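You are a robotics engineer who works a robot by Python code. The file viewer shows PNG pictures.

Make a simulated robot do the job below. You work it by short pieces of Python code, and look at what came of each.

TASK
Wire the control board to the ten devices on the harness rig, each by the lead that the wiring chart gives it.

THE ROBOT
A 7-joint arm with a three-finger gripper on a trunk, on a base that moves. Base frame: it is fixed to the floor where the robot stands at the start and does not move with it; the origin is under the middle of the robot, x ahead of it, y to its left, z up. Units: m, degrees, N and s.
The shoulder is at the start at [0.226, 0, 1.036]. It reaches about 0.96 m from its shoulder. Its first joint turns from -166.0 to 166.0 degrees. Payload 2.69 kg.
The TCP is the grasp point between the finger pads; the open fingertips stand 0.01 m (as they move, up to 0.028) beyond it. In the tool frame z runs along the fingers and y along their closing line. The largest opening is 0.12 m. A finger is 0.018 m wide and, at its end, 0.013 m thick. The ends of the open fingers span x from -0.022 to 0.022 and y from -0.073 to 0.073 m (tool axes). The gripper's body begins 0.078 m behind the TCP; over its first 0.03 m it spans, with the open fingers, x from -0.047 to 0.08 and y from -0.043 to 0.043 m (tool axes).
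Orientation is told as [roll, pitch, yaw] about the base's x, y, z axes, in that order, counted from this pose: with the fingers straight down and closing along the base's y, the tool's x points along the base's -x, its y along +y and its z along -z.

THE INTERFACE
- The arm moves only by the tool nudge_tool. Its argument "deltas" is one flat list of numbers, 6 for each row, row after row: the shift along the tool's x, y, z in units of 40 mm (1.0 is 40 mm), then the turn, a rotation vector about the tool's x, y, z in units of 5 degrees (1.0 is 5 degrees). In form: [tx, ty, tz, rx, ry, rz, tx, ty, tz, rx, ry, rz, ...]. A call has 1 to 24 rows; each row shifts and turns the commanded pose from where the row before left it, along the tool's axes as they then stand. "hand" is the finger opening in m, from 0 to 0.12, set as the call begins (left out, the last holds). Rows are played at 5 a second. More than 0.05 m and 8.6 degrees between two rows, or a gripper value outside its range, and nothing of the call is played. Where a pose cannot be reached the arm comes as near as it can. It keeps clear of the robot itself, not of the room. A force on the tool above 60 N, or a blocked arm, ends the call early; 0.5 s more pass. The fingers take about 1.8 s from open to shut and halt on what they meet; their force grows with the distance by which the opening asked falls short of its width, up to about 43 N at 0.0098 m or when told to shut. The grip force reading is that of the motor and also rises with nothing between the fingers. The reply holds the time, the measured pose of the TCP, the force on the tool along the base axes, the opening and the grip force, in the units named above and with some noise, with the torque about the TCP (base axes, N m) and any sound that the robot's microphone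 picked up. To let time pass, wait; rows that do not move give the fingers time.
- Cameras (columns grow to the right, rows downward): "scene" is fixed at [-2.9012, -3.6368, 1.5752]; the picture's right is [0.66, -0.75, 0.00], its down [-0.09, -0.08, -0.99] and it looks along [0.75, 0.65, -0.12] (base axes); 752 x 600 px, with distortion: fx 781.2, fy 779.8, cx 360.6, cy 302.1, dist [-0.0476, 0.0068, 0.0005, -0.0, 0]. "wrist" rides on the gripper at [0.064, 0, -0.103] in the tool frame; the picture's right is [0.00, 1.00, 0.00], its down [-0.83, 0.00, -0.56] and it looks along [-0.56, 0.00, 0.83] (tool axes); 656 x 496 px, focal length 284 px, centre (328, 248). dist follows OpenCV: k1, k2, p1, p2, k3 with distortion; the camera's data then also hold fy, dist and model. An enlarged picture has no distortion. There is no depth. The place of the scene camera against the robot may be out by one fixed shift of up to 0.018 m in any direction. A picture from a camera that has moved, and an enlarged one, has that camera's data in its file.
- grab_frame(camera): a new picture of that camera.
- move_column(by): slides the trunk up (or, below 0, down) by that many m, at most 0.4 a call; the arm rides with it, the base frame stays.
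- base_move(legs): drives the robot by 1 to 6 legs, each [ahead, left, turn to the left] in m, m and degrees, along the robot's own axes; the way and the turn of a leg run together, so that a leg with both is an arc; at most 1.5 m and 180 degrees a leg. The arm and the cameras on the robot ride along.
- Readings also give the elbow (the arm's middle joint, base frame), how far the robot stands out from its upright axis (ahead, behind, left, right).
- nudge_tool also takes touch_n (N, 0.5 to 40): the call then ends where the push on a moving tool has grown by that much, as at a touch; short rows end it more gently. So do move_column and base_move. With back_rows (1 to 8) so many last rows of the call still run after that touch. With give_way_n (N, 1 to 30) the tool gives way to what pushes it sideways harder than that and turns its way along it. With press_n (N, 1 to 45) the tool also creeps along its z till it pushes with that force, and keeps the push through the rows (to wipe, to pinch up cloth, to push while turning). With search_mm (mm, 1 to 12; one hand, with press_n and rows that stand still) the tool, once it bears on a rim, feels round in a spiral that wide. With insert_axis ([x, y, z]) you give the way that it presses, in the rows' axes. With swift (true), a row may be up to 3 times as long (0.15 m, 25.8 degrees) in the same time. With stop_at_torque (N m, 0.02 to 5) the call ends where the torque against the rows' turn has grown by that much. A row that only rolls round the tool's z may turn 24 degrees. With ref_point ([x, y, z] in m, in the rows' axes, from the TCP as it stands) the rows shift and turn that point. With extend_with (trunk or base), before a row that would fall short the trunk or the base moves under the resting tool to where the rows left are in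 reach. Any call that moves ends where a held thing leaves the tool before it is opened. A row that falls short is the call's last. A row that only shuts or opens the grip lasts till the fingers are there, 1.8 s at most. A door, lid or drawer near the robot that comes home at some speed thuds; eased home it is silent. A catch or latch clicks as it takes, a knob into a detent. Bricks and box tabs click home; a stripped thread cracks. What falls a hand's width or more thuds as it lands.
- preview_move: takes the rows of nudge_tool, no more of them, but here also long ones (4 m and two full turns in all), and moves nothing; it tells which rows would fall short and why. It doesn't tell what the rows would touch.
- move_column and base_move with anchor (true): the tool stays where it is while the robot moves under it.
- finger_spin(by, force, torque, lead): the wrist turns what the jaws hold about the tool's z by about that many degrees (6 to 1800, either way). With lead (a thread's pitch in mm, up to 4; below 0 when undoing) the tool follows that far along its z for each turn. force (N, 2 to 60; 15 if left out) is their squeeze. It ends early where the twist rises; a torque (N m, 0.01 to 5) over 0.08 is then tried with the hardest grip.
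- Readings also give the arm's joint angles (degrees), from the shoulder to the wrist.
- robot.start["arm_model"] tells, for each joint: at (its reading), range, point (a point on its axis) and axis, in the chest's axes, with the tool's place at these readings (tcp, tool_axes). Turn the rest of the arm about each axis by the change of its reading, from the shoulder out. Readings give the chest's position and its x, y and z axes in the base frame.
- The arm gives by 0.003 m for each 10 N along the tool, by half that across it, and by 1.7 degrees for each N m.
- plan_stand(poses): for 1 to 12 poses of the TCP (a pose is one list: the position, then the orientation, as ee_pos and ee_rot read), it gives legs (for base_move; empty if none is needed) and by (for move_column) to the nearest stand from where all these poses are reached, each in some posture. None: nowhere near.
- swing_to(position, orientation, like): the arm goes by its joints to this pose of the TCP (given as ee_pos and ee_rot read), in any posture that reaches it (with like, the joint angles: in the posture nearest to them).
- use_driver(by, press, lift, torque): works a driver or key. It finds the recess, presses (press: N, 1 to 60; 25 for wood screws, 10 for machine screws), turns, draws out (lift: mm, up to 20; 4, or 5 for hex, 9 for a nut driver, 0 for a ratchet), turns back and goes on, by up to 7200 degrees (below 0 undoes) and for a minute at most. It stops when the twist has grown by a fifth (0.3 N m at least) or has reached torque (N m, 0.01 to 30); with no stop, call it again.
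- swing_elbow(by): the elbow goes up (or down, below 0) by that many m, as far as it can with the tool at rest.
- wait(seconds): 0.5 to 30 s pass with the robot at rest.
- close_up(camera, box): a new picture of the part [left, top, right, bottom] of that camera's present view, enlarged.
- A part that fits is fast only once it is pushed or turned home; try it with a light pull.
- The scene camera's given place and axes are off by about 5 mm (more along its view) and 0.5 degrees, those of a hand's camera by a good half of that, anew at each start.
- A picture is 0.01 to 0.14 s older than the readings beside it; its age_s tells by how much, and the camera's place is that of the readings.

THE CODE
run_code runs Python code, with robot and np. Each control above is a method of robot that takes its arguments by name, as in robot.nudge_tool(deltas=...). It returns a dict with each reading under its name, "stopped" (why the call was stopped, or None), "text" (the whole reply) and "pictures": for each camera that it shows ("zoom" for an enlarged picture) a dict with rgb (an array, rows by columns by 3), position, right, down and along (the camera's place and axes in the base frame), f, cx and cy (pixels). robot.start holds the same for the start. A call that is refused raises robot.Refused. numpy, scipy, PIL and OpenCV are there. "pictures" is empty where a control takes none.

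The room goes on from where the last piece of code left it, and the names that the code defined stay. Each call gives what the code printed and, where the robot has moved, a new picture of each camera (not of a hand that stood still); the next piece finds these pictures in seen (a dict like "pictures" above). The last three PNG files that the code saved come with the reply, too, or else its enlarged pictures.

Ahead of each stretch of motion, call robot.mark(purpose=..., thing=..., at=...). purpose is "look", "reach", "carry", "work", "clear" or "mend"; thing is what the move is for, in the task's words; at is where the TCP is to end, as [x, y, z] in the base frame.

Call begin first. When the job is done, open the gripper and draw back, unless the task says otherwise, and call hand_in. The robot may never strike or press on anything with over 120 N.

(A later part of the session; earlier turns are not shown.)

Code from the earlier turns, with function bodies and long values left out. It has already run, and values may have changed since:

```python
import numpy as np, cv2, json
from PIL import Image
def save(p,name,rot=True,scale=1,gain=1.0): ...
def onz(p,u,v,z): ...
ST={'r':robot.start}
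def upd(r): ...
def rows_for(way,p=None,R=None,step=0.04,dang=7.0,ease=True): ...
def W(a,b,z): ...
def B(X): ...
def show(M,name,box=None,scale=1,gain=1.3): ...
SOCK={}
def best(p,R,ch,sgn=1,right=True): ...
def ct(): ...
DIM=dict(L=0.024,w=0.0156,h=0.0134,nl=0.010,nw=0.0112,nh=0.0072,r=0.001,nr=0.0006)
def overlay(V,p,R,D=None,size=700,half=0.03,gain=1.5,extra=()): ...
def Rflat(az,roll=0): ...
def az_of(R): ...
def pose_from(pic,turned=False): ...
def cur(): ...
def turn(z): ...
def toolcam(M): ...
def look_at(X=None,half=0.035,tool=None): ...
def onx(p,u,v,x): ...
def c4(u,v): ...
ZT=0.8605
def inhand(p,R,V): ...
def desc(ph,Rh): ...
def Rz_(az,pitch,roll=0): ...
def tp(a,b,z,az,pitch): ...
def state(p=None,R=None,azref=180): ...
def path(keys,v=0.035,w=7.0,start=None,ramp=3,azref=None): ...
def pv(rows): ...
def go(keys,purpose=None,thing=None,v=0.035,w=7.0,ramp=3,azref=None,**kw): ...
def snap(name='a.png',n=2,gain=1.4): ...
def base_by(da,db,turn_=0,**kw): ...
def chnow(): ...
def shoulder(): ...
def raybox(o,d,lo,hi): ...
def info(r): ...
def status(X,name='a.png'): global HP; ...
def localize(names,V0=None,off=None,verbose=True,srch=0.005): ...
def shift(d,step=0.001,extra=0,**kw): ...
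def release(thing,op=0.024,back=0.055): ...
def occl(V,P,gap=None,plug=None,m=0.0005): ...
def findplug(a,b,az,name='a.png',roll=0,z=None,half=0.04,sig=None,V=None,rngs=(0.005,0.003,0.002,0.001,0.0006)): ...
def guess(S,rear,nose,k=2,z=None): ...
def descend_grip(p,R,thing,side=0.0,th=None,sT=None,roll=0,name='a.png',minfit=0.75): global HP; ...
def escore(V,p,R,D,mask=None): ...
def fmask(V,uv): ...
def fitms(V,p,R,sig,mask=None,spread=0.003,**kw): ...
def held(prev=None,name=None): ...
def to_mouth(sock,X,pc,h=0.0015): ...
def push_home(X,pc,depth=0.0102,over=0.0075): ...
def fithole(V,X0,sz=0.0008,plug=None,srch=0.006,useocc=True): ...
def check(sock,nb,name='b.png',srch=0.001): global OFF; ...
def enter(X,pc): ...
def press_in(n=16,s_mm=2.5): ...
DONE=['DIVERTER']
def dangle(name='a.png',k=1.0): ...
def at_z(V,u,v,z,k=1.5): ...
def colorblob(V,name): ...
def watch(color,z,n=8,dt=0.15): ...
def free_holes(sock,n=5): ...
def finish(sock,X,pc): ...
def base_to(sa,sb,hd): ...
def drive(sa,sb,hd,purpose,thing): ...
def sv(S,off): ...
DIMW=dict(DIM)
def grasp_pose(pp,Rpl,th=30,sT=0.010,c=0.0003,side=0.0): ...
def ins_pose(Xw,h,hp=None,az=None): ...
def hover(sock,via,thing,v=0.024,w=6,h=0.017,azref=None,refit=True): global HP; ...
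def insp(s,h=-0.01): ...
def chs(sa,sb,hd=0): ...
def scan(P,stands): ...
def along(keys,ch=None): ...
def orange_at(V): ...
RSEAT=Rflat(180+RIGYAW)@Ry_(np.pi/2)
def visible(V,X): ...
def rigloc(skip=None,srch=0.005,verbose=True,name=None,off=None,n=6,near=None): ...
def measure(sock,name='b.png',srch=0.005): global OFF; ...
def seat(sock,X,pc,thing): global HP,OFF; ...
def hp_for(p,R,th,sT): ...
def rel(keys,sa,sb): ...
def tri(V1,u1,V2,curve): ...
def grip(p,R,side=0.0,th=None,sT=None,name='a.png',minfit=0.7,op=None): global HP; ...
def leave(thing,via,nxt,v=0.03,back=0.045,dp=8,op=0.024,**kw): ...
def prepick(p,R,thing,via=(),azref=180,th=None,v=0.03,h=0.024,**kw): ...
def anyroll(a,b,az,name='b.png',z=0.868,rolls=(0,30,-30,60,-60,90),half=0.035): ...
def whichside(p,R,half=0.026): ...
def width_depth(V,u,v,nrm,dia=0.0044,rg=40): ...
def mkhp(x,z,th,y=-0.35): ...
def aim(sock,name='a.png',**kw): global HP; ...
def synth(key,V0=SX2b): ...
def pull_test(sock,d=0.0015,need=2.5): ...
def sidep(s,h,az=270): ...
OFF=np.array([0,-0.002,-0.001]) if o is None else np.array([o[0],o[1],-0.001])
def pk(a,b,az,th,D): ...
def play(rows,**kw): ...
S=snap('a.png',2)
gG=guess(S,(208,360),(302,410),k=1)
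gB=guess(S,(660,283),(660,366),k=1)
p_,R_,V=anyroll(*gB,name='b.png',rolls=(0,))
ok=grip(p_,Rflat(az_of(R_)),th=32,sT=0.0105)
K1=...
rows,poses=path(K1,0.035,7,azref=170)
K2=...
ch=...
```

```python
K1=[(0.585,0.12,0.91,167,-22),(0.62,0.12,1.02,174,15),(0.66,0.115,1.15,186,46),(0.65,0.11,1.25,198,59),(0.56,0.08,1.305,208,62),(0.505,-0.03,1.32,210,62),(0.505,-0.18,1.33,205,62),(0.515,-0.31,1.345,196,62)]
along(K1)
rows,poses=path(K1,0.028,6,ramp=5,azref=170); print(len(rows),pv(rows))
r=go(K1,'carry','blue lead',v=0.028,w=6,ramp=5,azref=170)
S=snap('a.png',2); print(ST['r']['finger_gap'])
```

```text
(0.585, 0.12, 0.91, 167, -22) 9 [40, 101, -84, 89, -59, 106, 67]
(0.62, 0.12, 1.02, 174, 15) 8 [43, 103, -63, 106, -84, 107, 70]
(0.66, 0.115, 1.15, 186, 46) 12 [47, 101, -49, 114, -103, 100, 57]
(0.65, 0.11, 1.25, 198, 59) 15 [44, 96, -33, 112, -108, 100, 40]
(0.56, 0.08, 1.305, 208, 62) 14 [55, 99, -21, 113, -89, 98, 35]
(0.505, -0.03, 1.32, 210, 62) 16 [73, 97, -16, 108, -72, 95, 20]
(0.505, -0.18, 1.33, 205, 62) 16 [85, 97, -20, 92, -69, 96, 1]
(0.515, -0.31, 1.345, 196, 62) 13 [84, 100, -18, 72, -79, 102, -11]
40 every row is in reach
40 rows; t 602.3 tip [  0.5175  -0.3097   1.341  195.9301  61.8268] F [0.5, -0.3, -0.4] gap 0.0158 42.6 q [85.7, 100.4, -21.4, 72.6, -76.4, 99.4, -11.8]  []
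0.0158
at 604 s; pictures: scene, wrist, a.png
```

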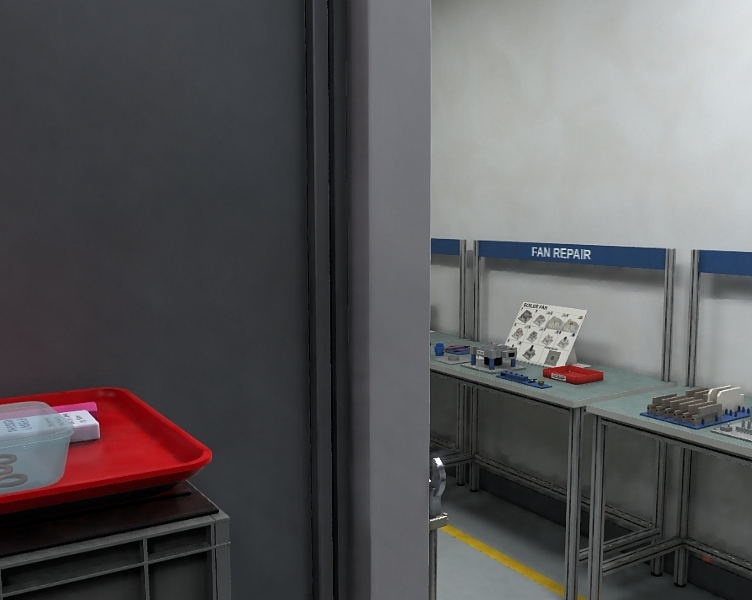

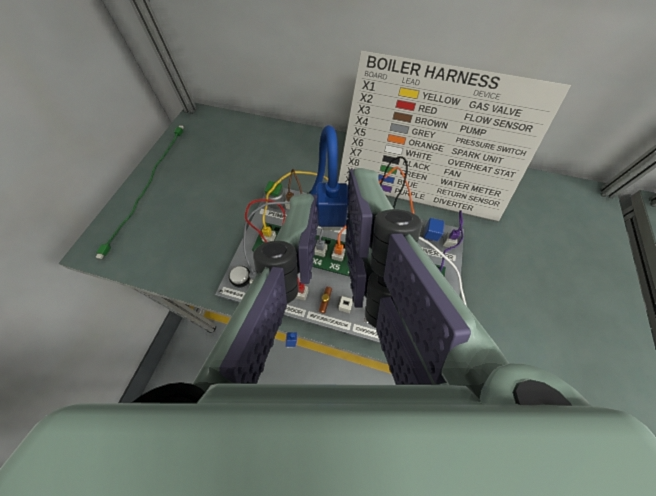

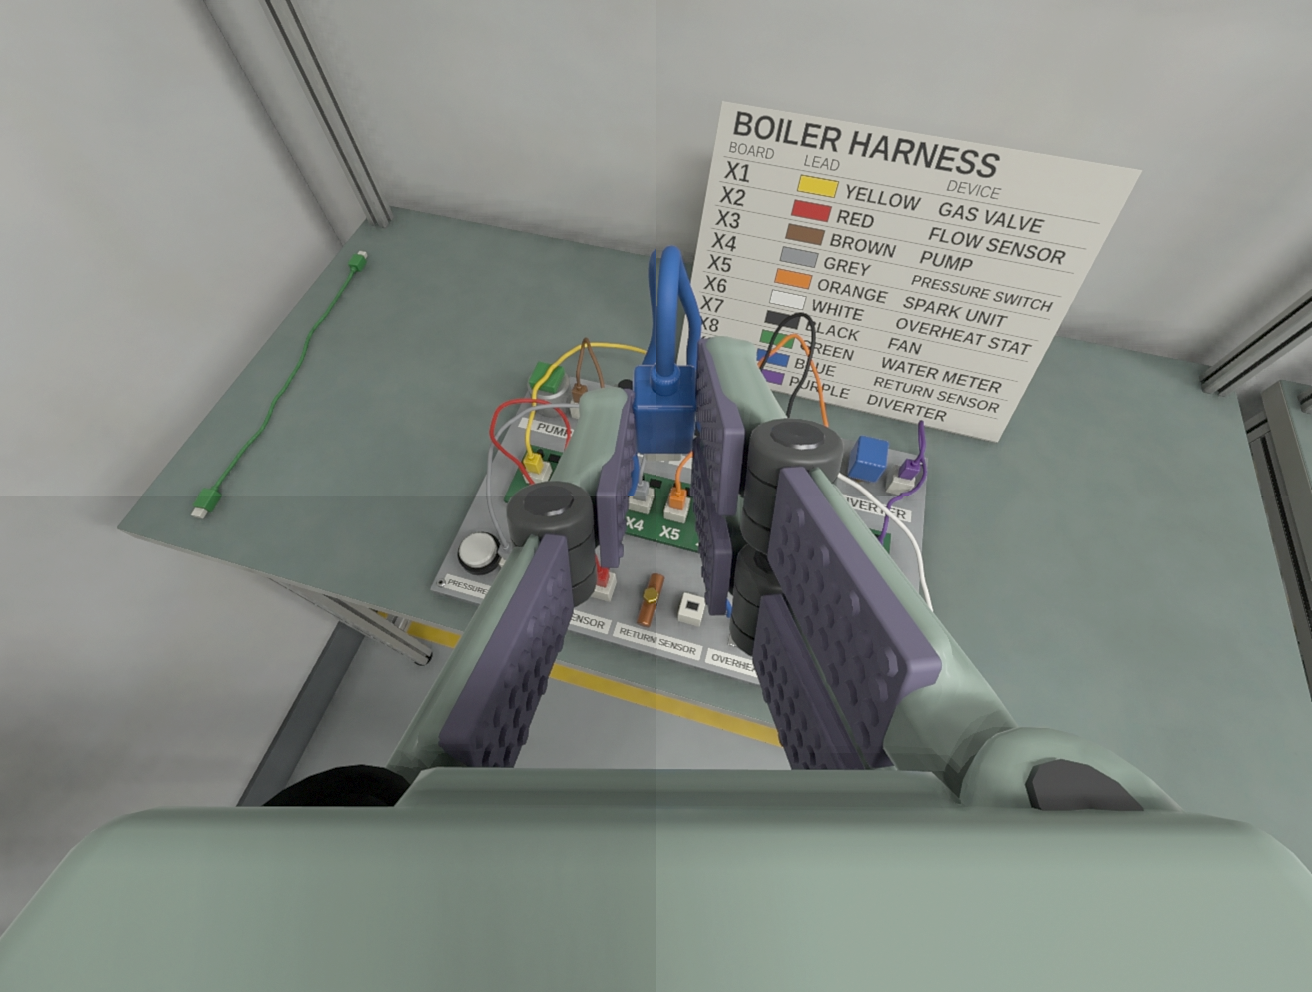

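```python
S_hi=S
r=drive(0.16,-0.25,0,'carry','blue lead')
r=upd(robot.wait(seconds=4))
S=snap('a.png',2); print(state())
```

```text
base [-0.1398, -0.209, -18.2] t 610.8 shoulder [ 0.159 -0.244  1.038] tip [  0.5481  -0.6011   1.3412 196.0863  61.7694] 
[  0.54800617  -0.60131008   1.34115226 196.08416268  61.76920505]
at 618 s; pictures: scene, wrist, a.png
```

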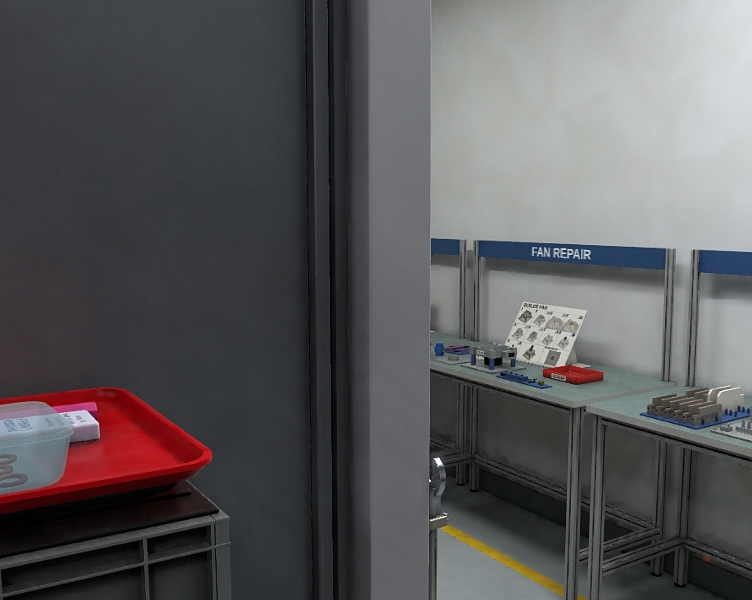

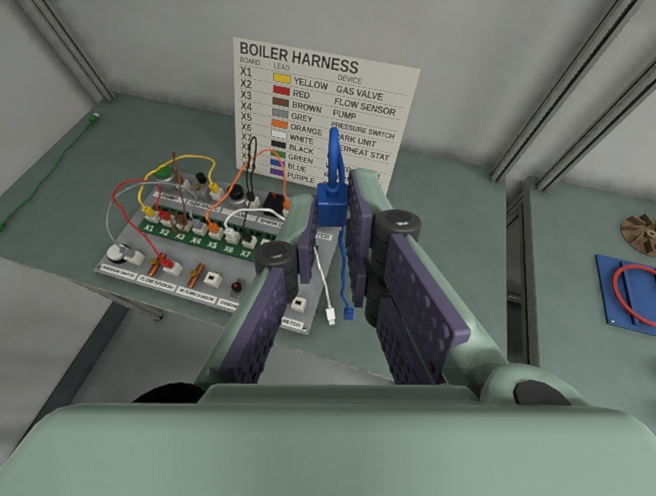

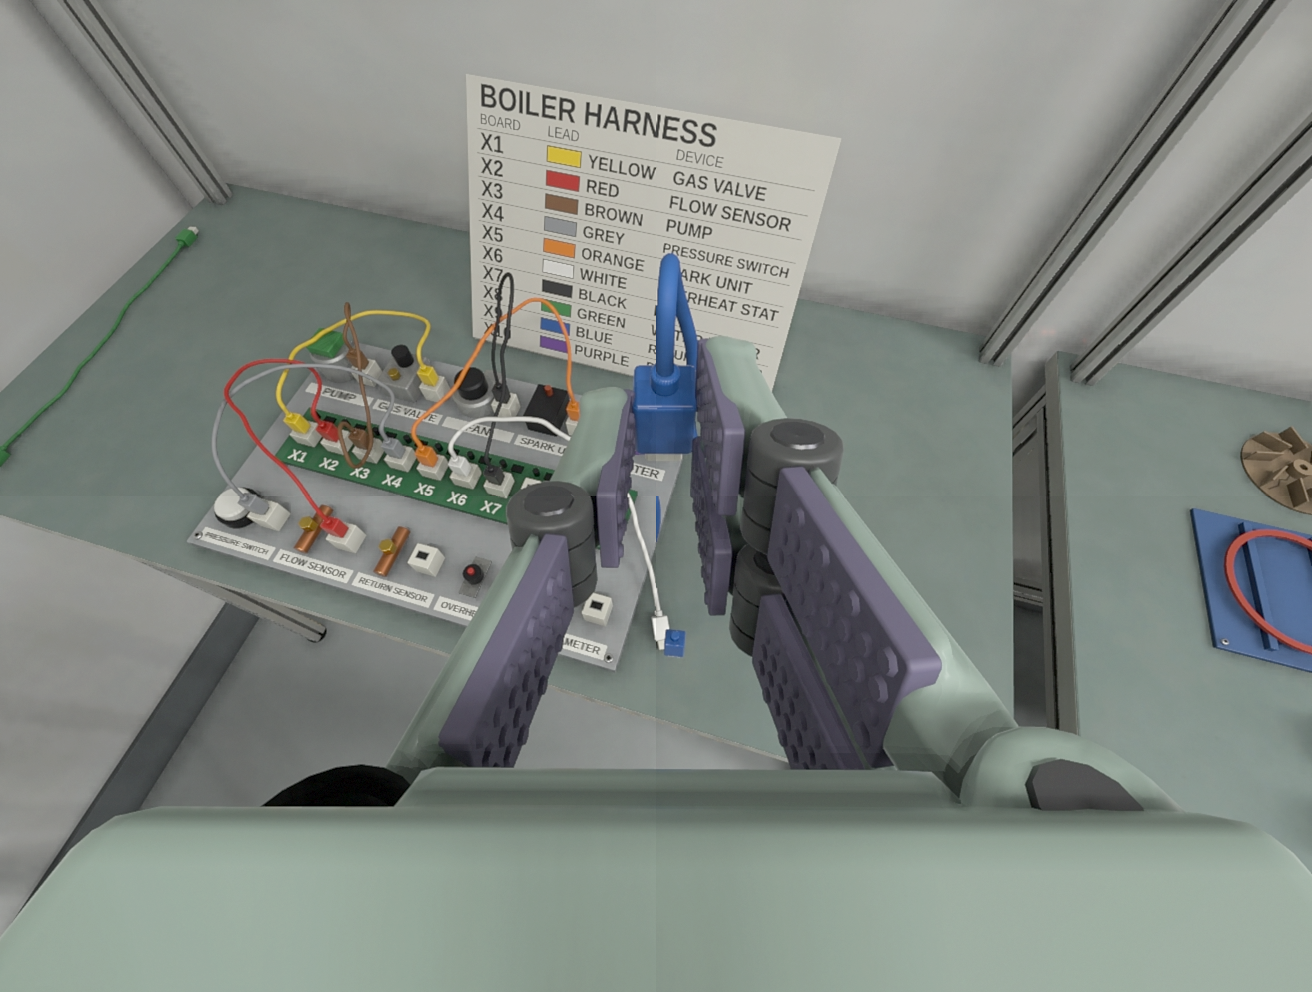

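```python
cw=[(455,462),(453,442),(462,429),(480,421),(520,420),(548,428),(570,438),(600,460),(633,497),(640,522),(650,555),(658,612)]
for u in [(842,476),(865,490),(885,507),(910,537),(922,570),(931,606)]: print(u,tri(S_hi,u,S,cw))
print('bench right edge',B(onz(S,1012,360,ZT)).round(3),B(onz(S,1013,700,ZT)).round(3))
print('white plug',guess(S,(659,618),(663,648),k=1))
print('dangling',[B(onz(S,675,645,z)).round(3) for z in (0.98,1.0)])
cp=[(885,537),(886,508),(900,498),(917,488),(924,455),(921,422)]
V=look_at(W(0.72,-0.36,0.95),0.12); show(V,'b.png',scale=1.6)
```

```text
(842, 476) (array([ 0.701, -0.412,  1.063]), np.float64(0.0))
(865, 490) (array([ 0.752, -0.454,  0.972]), np.float64(0.1))
(885, 507) (array([ 0.748, -0.479,  0.958]), np.float64(0.0))
(910, 537) (array([ 0.732, -0.512,  0.939]), np.float64(0.1))
(922, 570) (array([ 0.709, -0.534,  0.92 ]), np.float64(0.1))
(931, 606) (array([ 0.683, -0.553,  0.898]), np.float64(0.8))
bench right edge [ 1.121 -0.941  0.86 ] [ 0.655 -0.944  0.86 ]
white plug (np.float64(0.6305329331592386), np.float64(-0.5786752098038589), np.float64(-155.9208843945162))
dangling [array([ 0.581, -0.607,  0.98 ]), array([ 0.576, -0.607,  1.   ])]
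at 621 s; pictures: b.png
```

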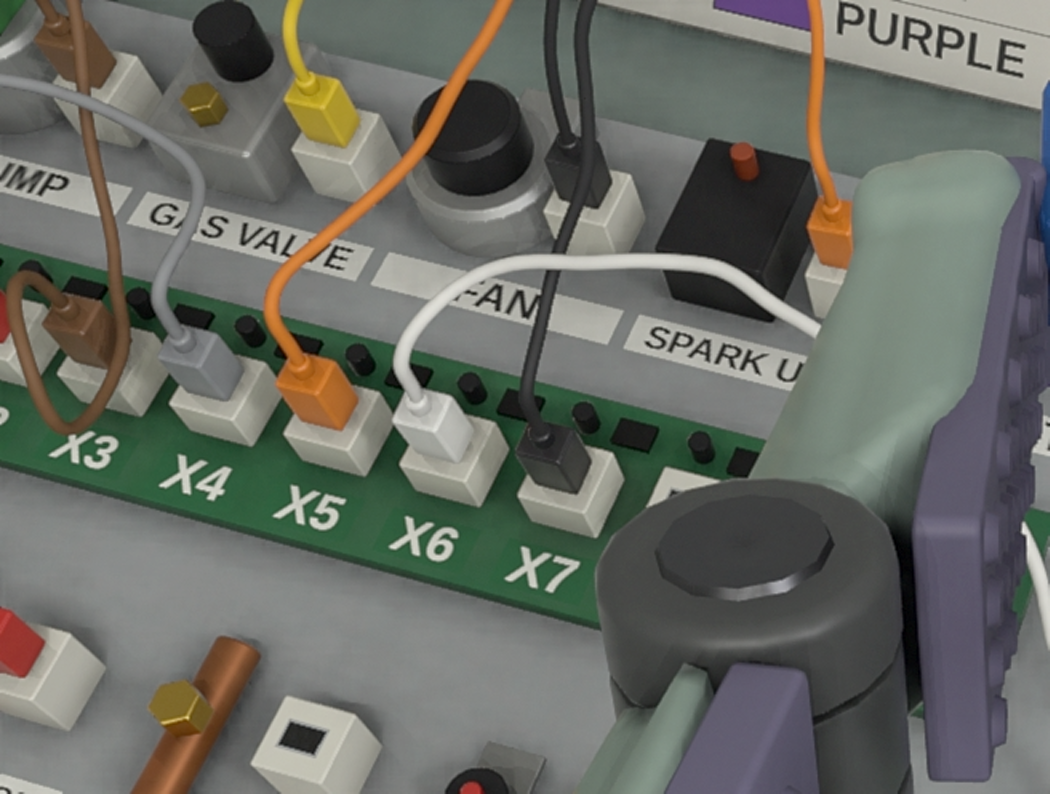

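```python
K2=[(0.63,-0.70,1.32,188,61),(0.715,-0.78,1.255,178,60),(0.725,-0.745,1.20,178,60),(0.718,-0.66,1.135,180,59),(0.703,-0.54,1.075,180,58),(0.70,-0.452,1.015,181,58)]
along(K2)
AZ=180; HP=held()
g,Rg=ins_pose(W(*(SOCK['X9']+OFF)),0.017); k=state(g,Rg,180); print(k)
rows,poses=path(K2+[(k[0],k[1],k[2]+0.018,k[3],k[4]),k],0.024,6,ramp=4,azref=180); print(len(rows),pv(rows),pv(rows[:24]))
```

```text
(0.63, -0.7, 1.32, 188, 61) 11 [69, 102, -10, 50, -108, 103, -26]
(0.715, -0.78, 1.255, 178, 60) 9 [59, 104, -3, 31, -131, 90, -35]
(0.725, -0.745, 1.2, 178, 60) 24 [65, 89, -18, 57, -118, 89, -22]
(0.718, -0.66, 1.135, 180, 59) 33 [77, 80, -36, 84, -106, 82, -6]
(0.703, -0.54, 1.075, 180, 58) 37 [84, 75, -48, 110, -109, 78, 14]
(0.7, -0.452, 1.015, 181, 58) 23 [94, 88, -70, 124, -110, 58, 35]
in hand {'pos': [10.2, -0.3, 28.9], 'theta': np.float64(30.6), 'yaw': np.float64(0.3), 'roll': np.float64(0.0)} 0.92 0.86
[  0.71691653  -0.43944277   0.94208115 180.9         59.43128791]
35 every row is in reach every row is in reach
at 621 s; pictures: scene, wrist, 2560_zoom.png
```

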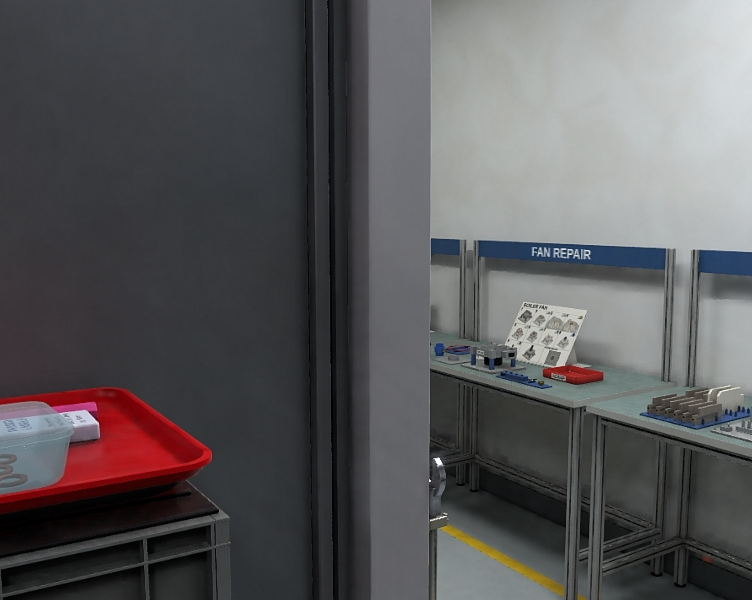

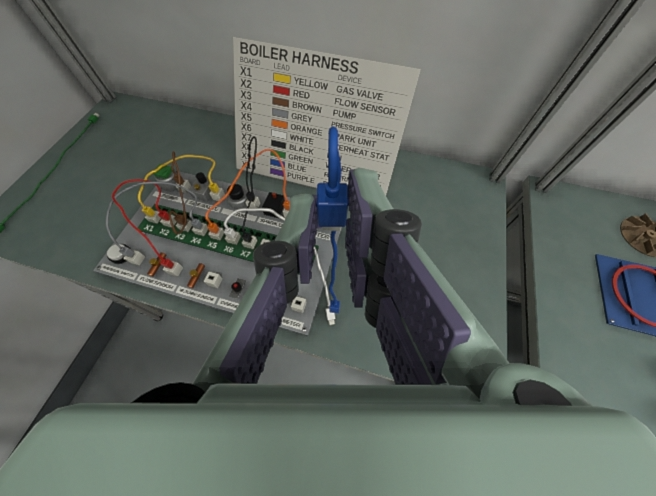

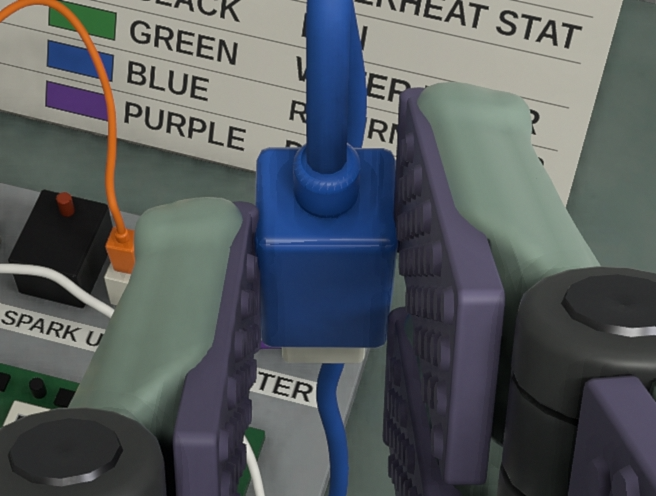

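```python
r=hover('X9',K2,'blue lead',v=0.024,azref=180,refit=False)
if r is not None:
    HP=held(name='c.png'); S=snap('a.png',2); X,pc=measure('X9')
```

```text
34 rows; t 628.9 tip [  0.7171  -0.4387   0.9433 181.0486  59.4079] F [-0.6, -0.1, -0.7] gap 0.0158 43.3 q [85.3, 60.5, -65.3, 126.5, -129.1, 71.9, 24.8]  []
in hand {'pos': [10.4, -0.2, 28.9], 'theta': np.float64(30.4), 'yaw': np.float64(0.6), 'roll': np.float64(0.1)} 0.94 0.78
offset mm [-0.7 -5.9 -0.7] sd/0.1mm [0.14 0.08 0.15] [('X7', 0.98, 0.45), ('X6', 0.88, 0.34), ('DIVERTER', 0.98, 0.94), ('FAN', 0.68, 0.95)]
in hand {'pos': [10.4, -0.2, 28.7], 'theta': np.float64(30.6), 'yaw': np.float64(0.5), 'roll': np.float64(-0.2)} 0.94 | hole [ 0.7215 -0.4413  0.9003] vs map [-0.1 -5.  -0.7] fit 0.82 | nose-hole mm [ 1.4  2.7 18.3] axis [ 0.001 -0.008 -1.   ]
at 629 s; pictures: scene, wrist, c.png, a.png, b.png
```

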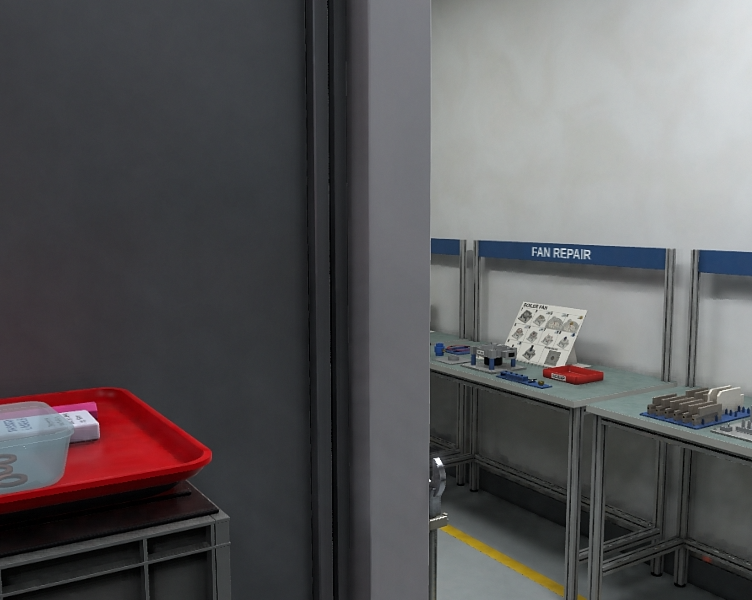

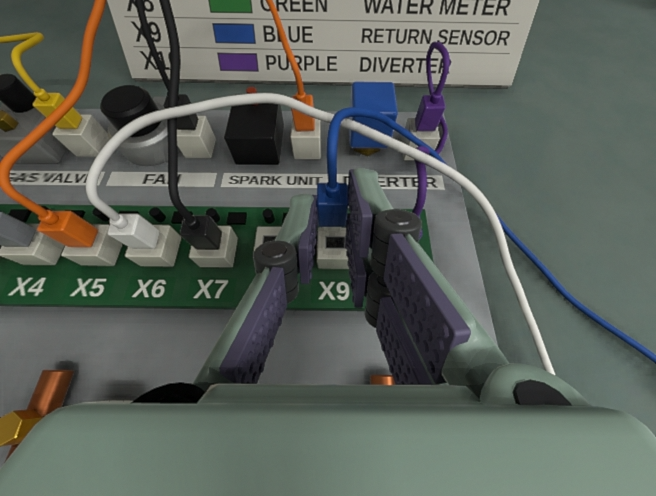

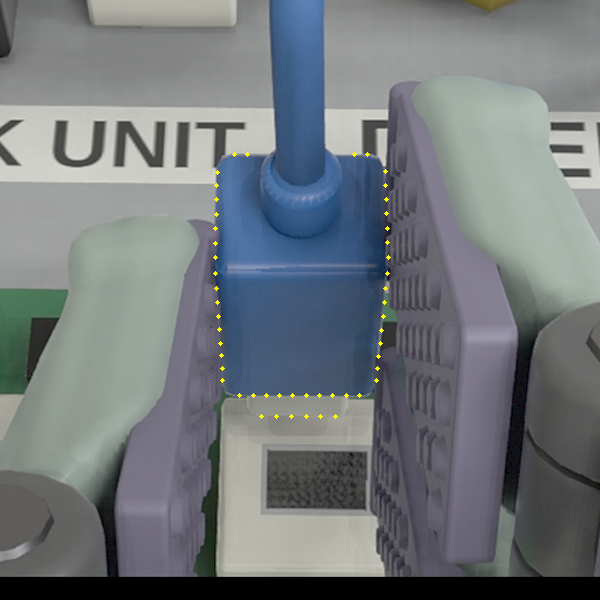

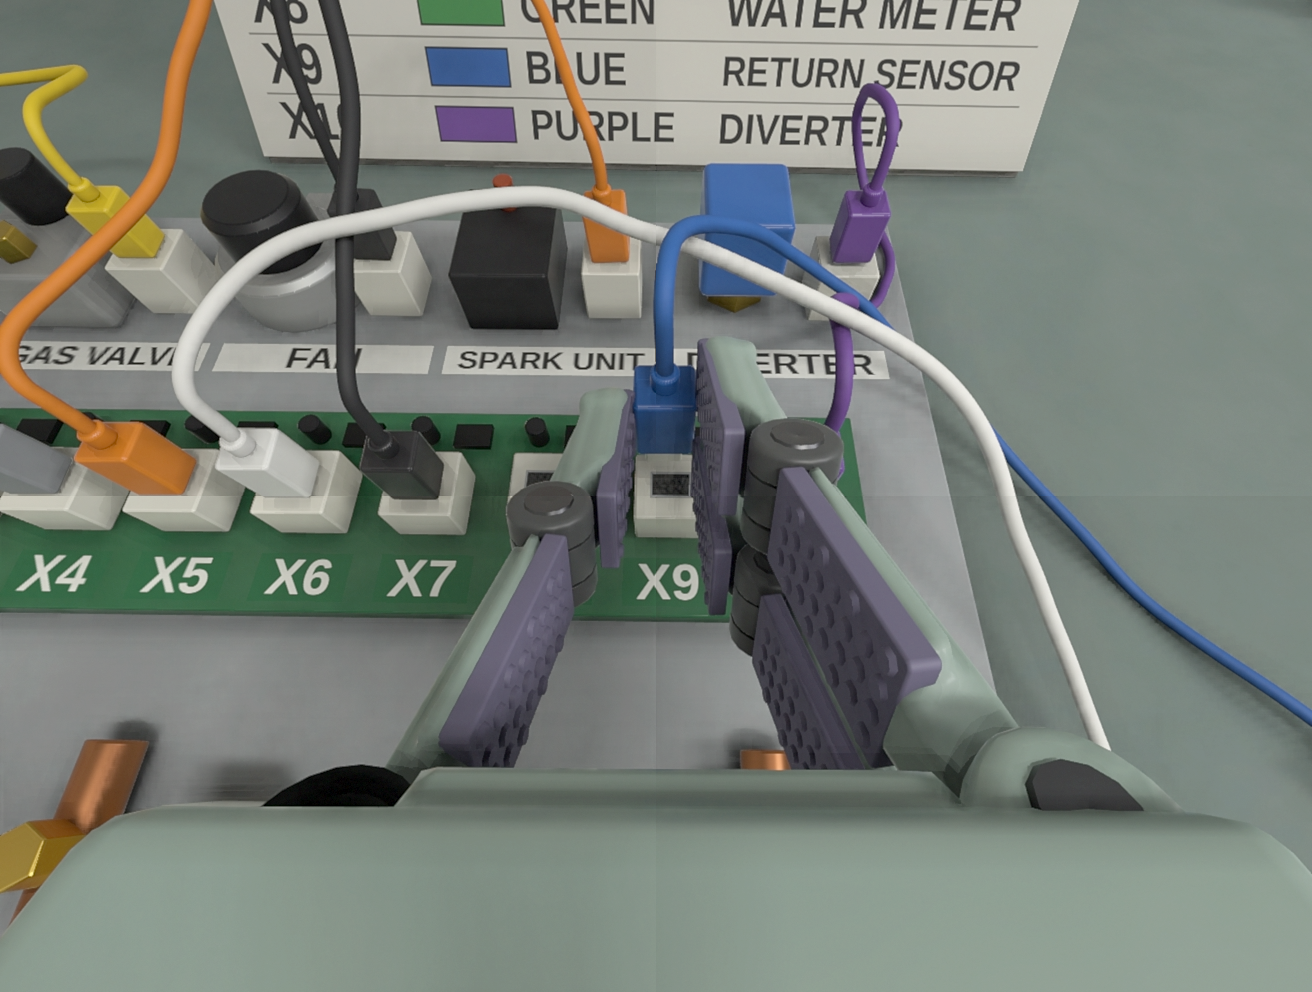

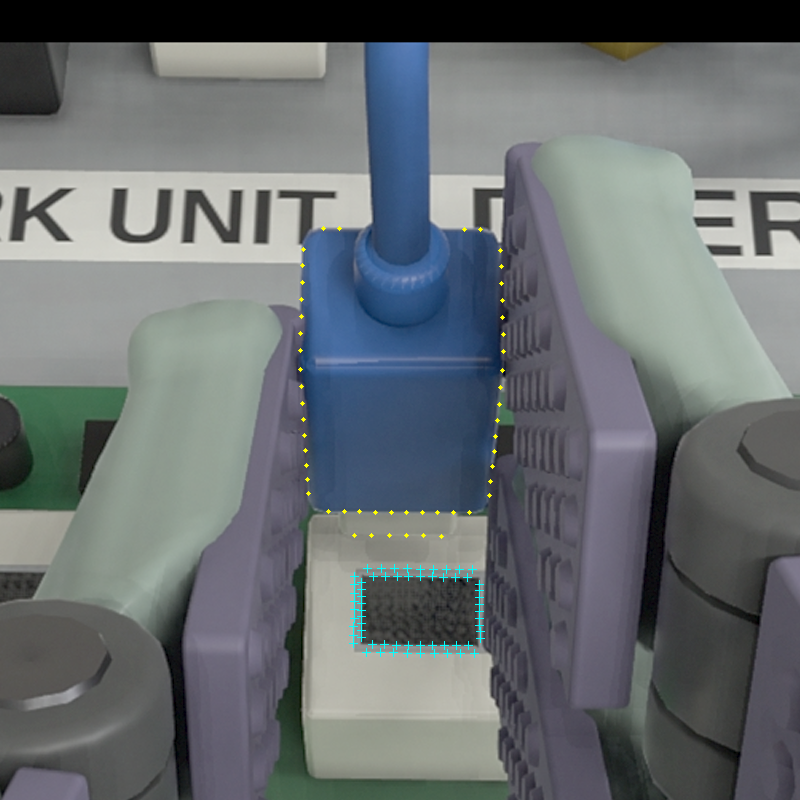

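```python
ok=seat('X9',X,pc,'blue lead'); print(ok,len(DONE),state())
S=snap('a.png',2)
```

```text
offset mm [-0.5 -5.5 -2.1] sd/0.1mm [0.12 0.08 0.12] [('X7', 1.0, 0.82), ('X6', 0.92, 0.71), ('DIVERTER', 0.97, 0.57), ('FAN', 0.72, 0.45), ('X5', 1.0, 0.99)]
in hand {'pos': [10.3, -0.2, 28.7], 'theta': np.float64(30.7), 'yaw': np.float64(0.3), 'roll': np.float64(-0.0)} 0.96 | hole [ 0.7212 -0.4411  0.8988] vs map [-0.5 -4.7 -2.2] fit 0.62 | nose-hole mm [ 0.5 -0.1  6.6] axis [ 0.001 -0.002 -1.   ]
mouth F [1.3, -0.9, 0.7] 
({'time_s': 635.5, 'wrist_force': [-2.2, 0.5, 2.6], 'mean force': [-0.28, 0.79, 7.49], 'moment': [0.04, 0.02, 0.0], 'finger_gap': 0.0158, 'grip_force': 43.2, 'stopped': 'stopped in row 3: it sank and bears again, or is held from two sides; the commanded pose is now the measured one'}, ['the tool went since the first touch: [-0.0018, 0.001, -0.0092]', 'heard: snap', 'stopped in row 3: it sank and bears again, or is held from two sides; the commanded pose is now the measured one']) moved [ -2.4  -0.9 -12.4]
pull: force [-2.67, 1.89, -5.0] gap 0.0158 []
SEATED X9
True 16 [  0.71578405  -0.44066574   0.91385558 181.26299329  62.44185429]
at 637 s; pictures: scene, wrist, b.png, c.png, a.png
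```

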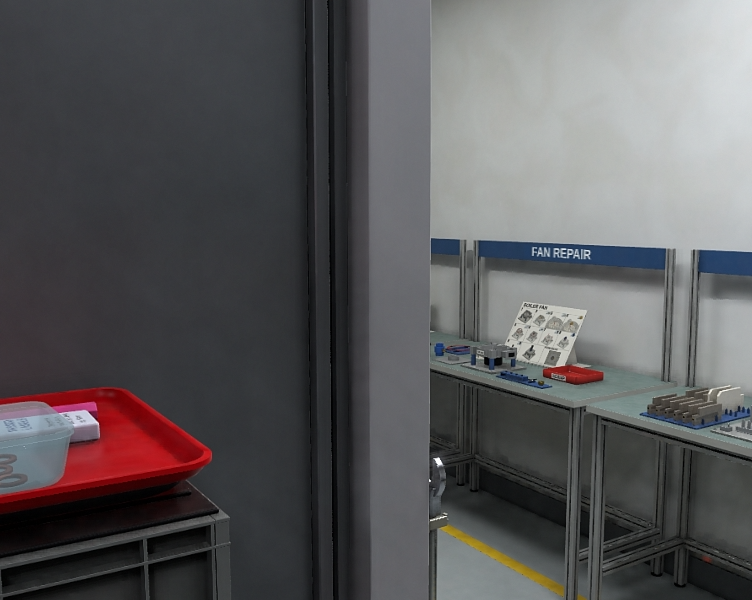

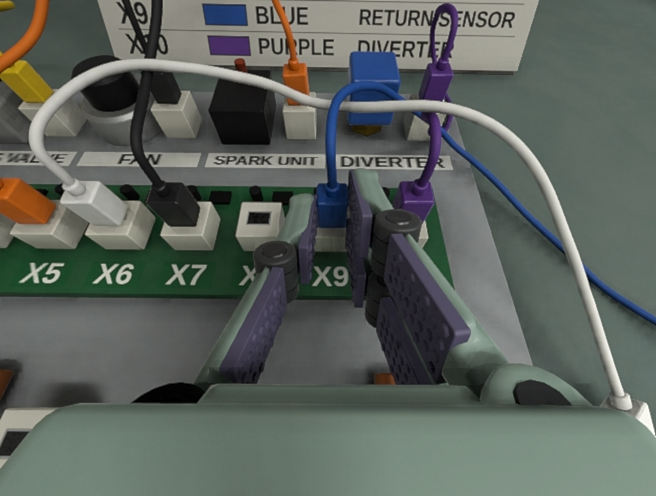

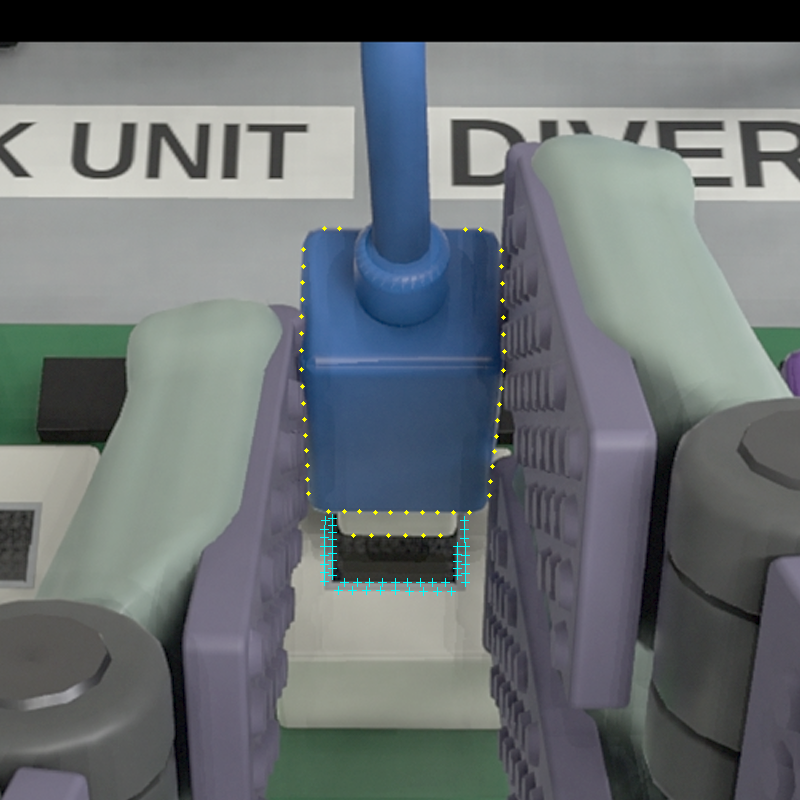

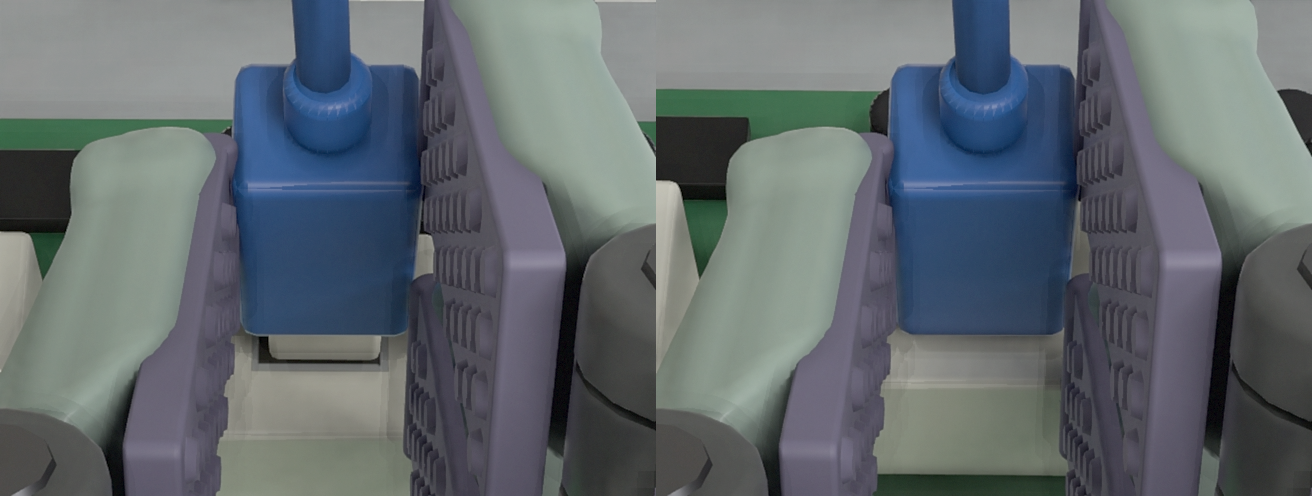

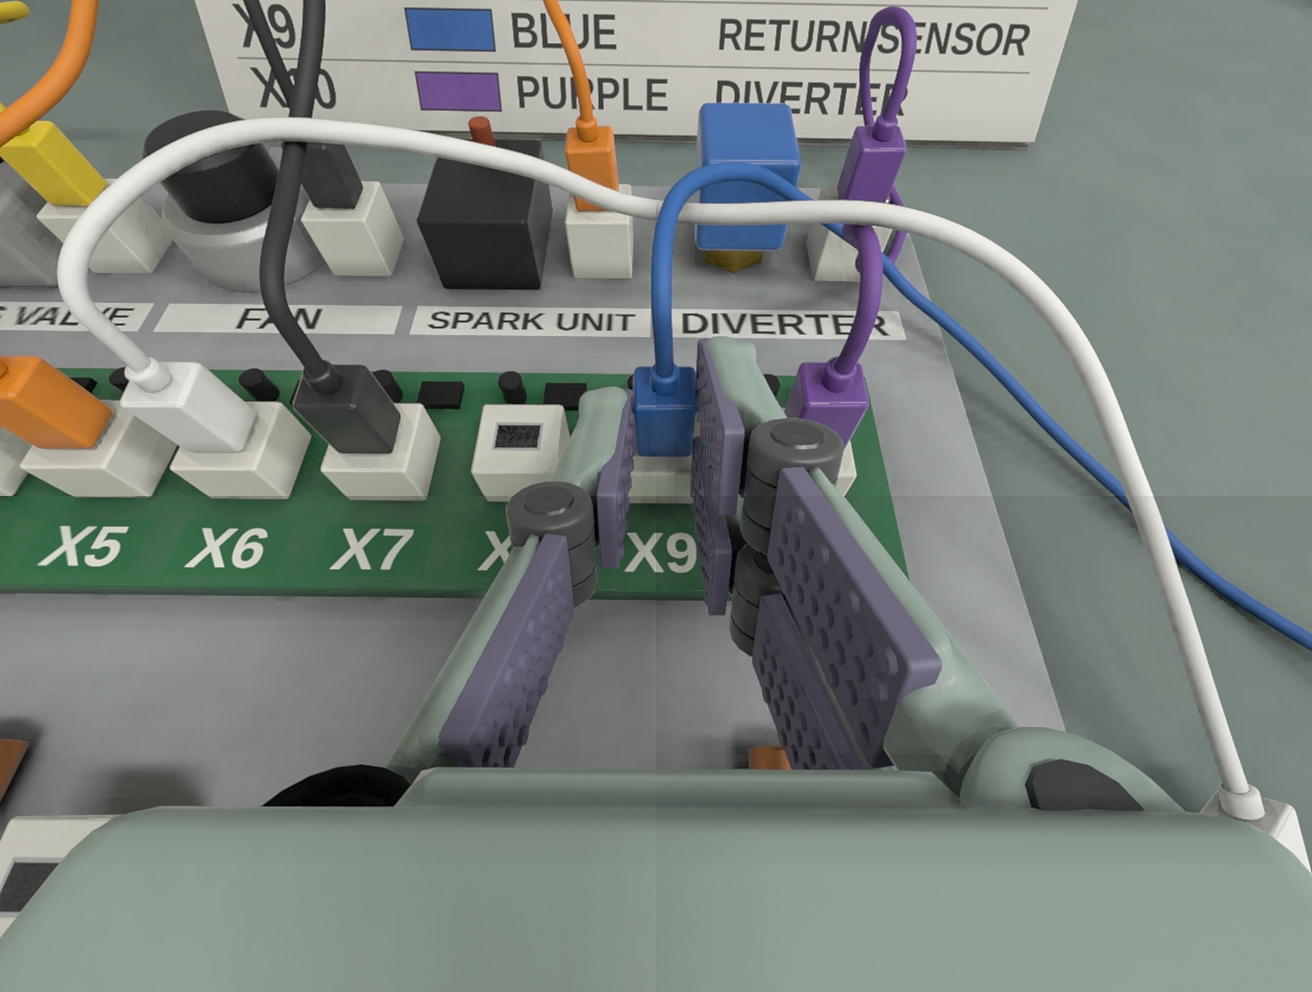

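```python
HP10=mkhp(10.4,28.5,31)
g10,Rg10=ins_pose(W(*(SOCK['X10']+OFF)),-0.009,HP10,180)
kb=state(g10-Rg10[:,2]*0.032+[0,0,0.003],Rg10,180); print(kb)
r=leave('blue lead',[tuple(kb)],'purple lead at X10',back=0.032,dp=1,op=0.025,v=0.02)
S=snap('a.png',2)
V=look_at(W(*(SOCK['X10']+OFF))+[0,0,0.008],0.025); V2=look_at(W(*(SOCK['X9']+OFF))+[0,0,0.008],0.025)
save(np.hstack([V2['rgb'],V['rgb']]),'b.png',rot=False,gain=1.4)
```

```text
[  0.68863193  -0.48453473   0.93407819 180.9         59.        ]
6 rows; t 640.7 tip [  0.6891  -0.4839   0.9316 180.3909  59.1274] F [0.7, 0.6, 0.3] gap 0.0248 0.0 q [92.8, 58.1, -65.2, 125.8, -123.5, 69.9, 16.8]  []
at 641 s; pictures: scene, wrist, a.png, b.png
```

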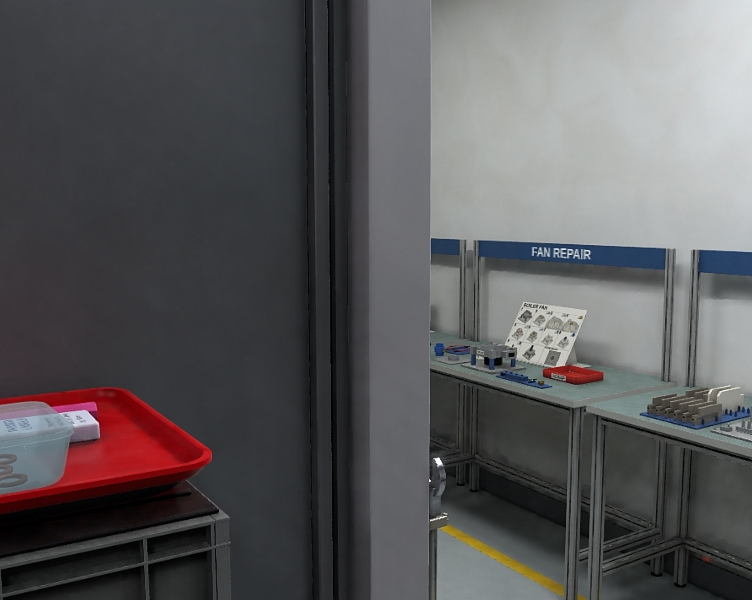

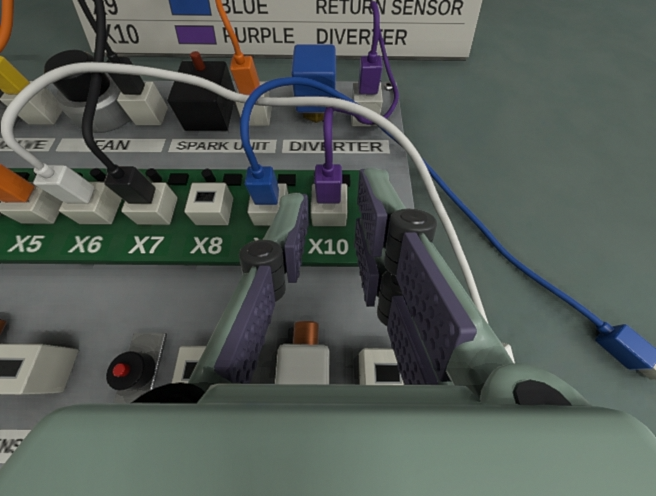

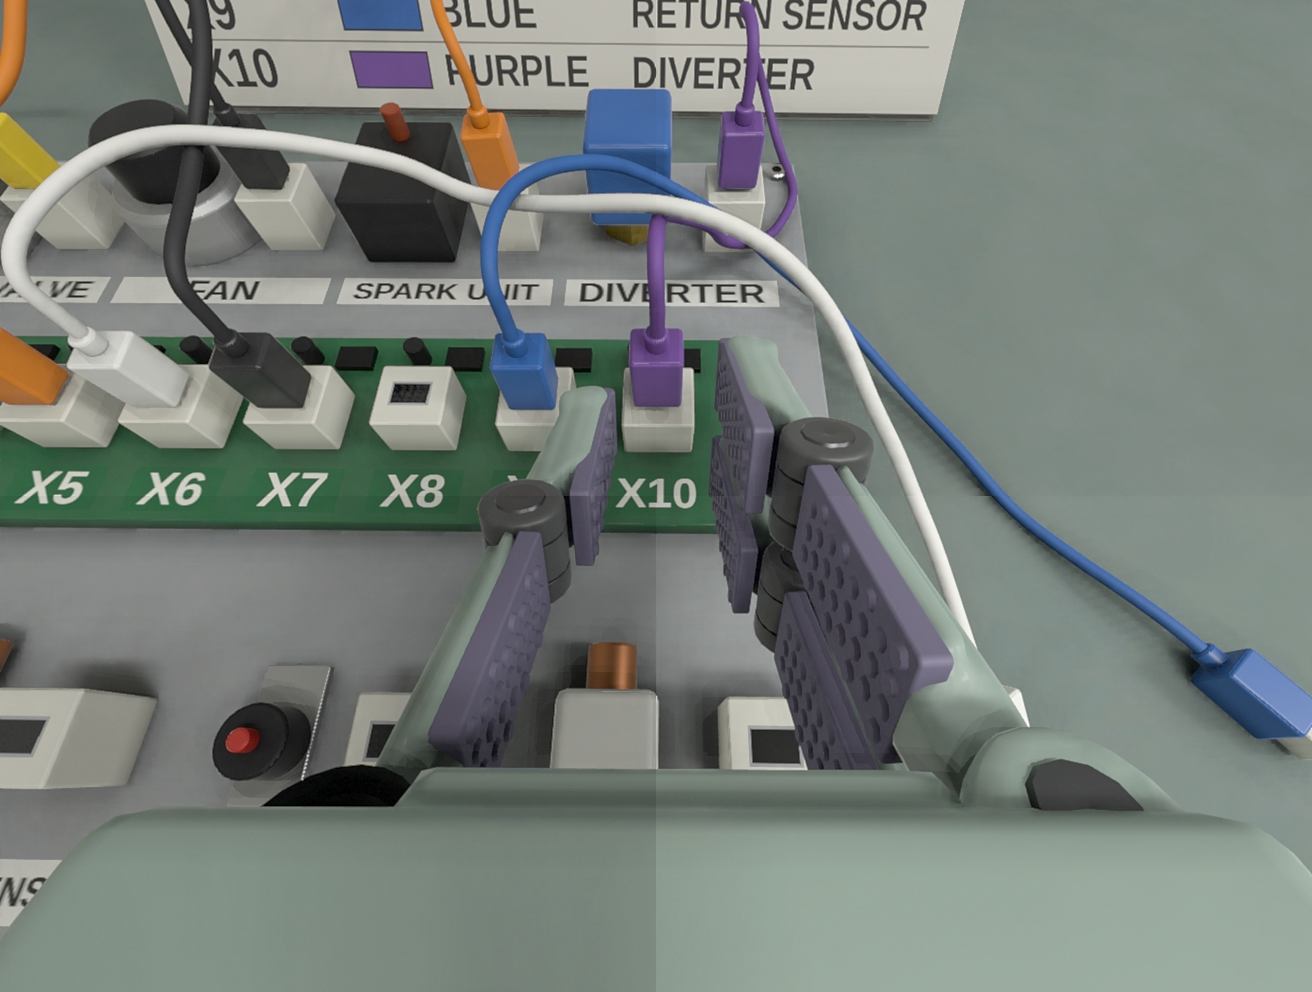

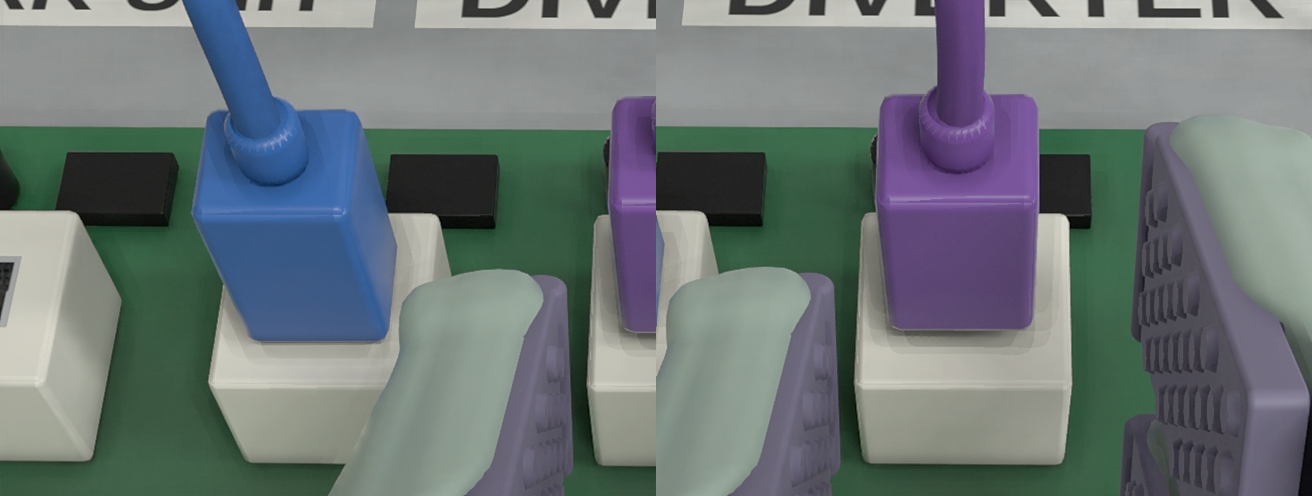

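```python
gBp=guess(S,(1222,662),(1305,738),k=1); print('blue parked',gBp)
DONE.remove('X10'); o=rigloc('X10'); DONE.append('X10')
if o is not None: OFF=o
X0=W(*(SOCK['X10']+OFF)); V=look_at(X0+[0,0,0.012],0.028)
p,R,D,inf=fitms(V,X0+[0,0,DIMW['L']+0.002],RSEAT,[.0003,.002,.004,.01,.01,.01],spread=0.002,D=dict(DIMW,nl=0.0001),mask=fmask)
print('purple rear vs seated',(1000*B(p-X0-[0,0,DIMW['L']])).round(1),inf['inl'],inf['score'])
Xp=X0.copy(); dB=B(p-X0); Xp=X0+W(0,dB[1],0)
g10,Rg10=ins_pose(Xp,-0.0101+0.002,HP10,180)
robot.mark(purpose='mend',thing='purple lead at X10',at=g10.round(4).tolist())
pc=V['pose']; rows=rows_for([(g10-Rg10[:,2]*0.012,Rg10,0.008),(g10,Rg10,0.004)],*pc,dang=2)
r=play(rows,touch_n=4); print(len(rows),info(r),state().round(4))
V=look_at(tool=[0.004,0,0.028],half=0.028); p2,R2,D,inf=fitms(V,p,RSEAT,[.003,.003,.003,.01,.01,.01],spread=0.002,D=dict(DIMW,nl=0.0001),mask=fmask)
print(desc(*inhand(p2,R2,V)),inf['inl']); Image.fromarray(overlay(V,p2,R2,size=600)).save('b.png')
```

```text
blue parked (np.float64(0.6440207448214397), np.float64(-0.664731964787115), np.float64(-143.99083066018628))
offset mm [-1.1 -4.2 -1.7] sd/0.1mm [0.14 0.07 0.13] [('X8', 1.0, 0.13), ('DIVERTER', 0.95, 0.99), ('X7', 1.0, 0.77), ('X6', 0.93, 0.46), ('FAN', 0.87, 0.91)]
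purple rear vs seated [-0.3  1.5  2.1] 0.9583333333333334 1.0
6 ({'time_s': 642.5, 'wrist_force': [-0.1, -0.5, 0.6], 'moment': [0.01, 0.02, -0.02], 'finger_gap': 0.0248, 'grip_force': 0.0}, []) [  0.7146  -0.4833   0.9175 181.3465  58.8566]
{'pos': [10.4, 0.3, 28.6], 'theta': np.float64(32.0), 'yaw': np.float64(0.7), 'roll': np.float64(-0.1)} 0.9090909090909091
at 642 s; pictures: scene, wrist, b.png
```

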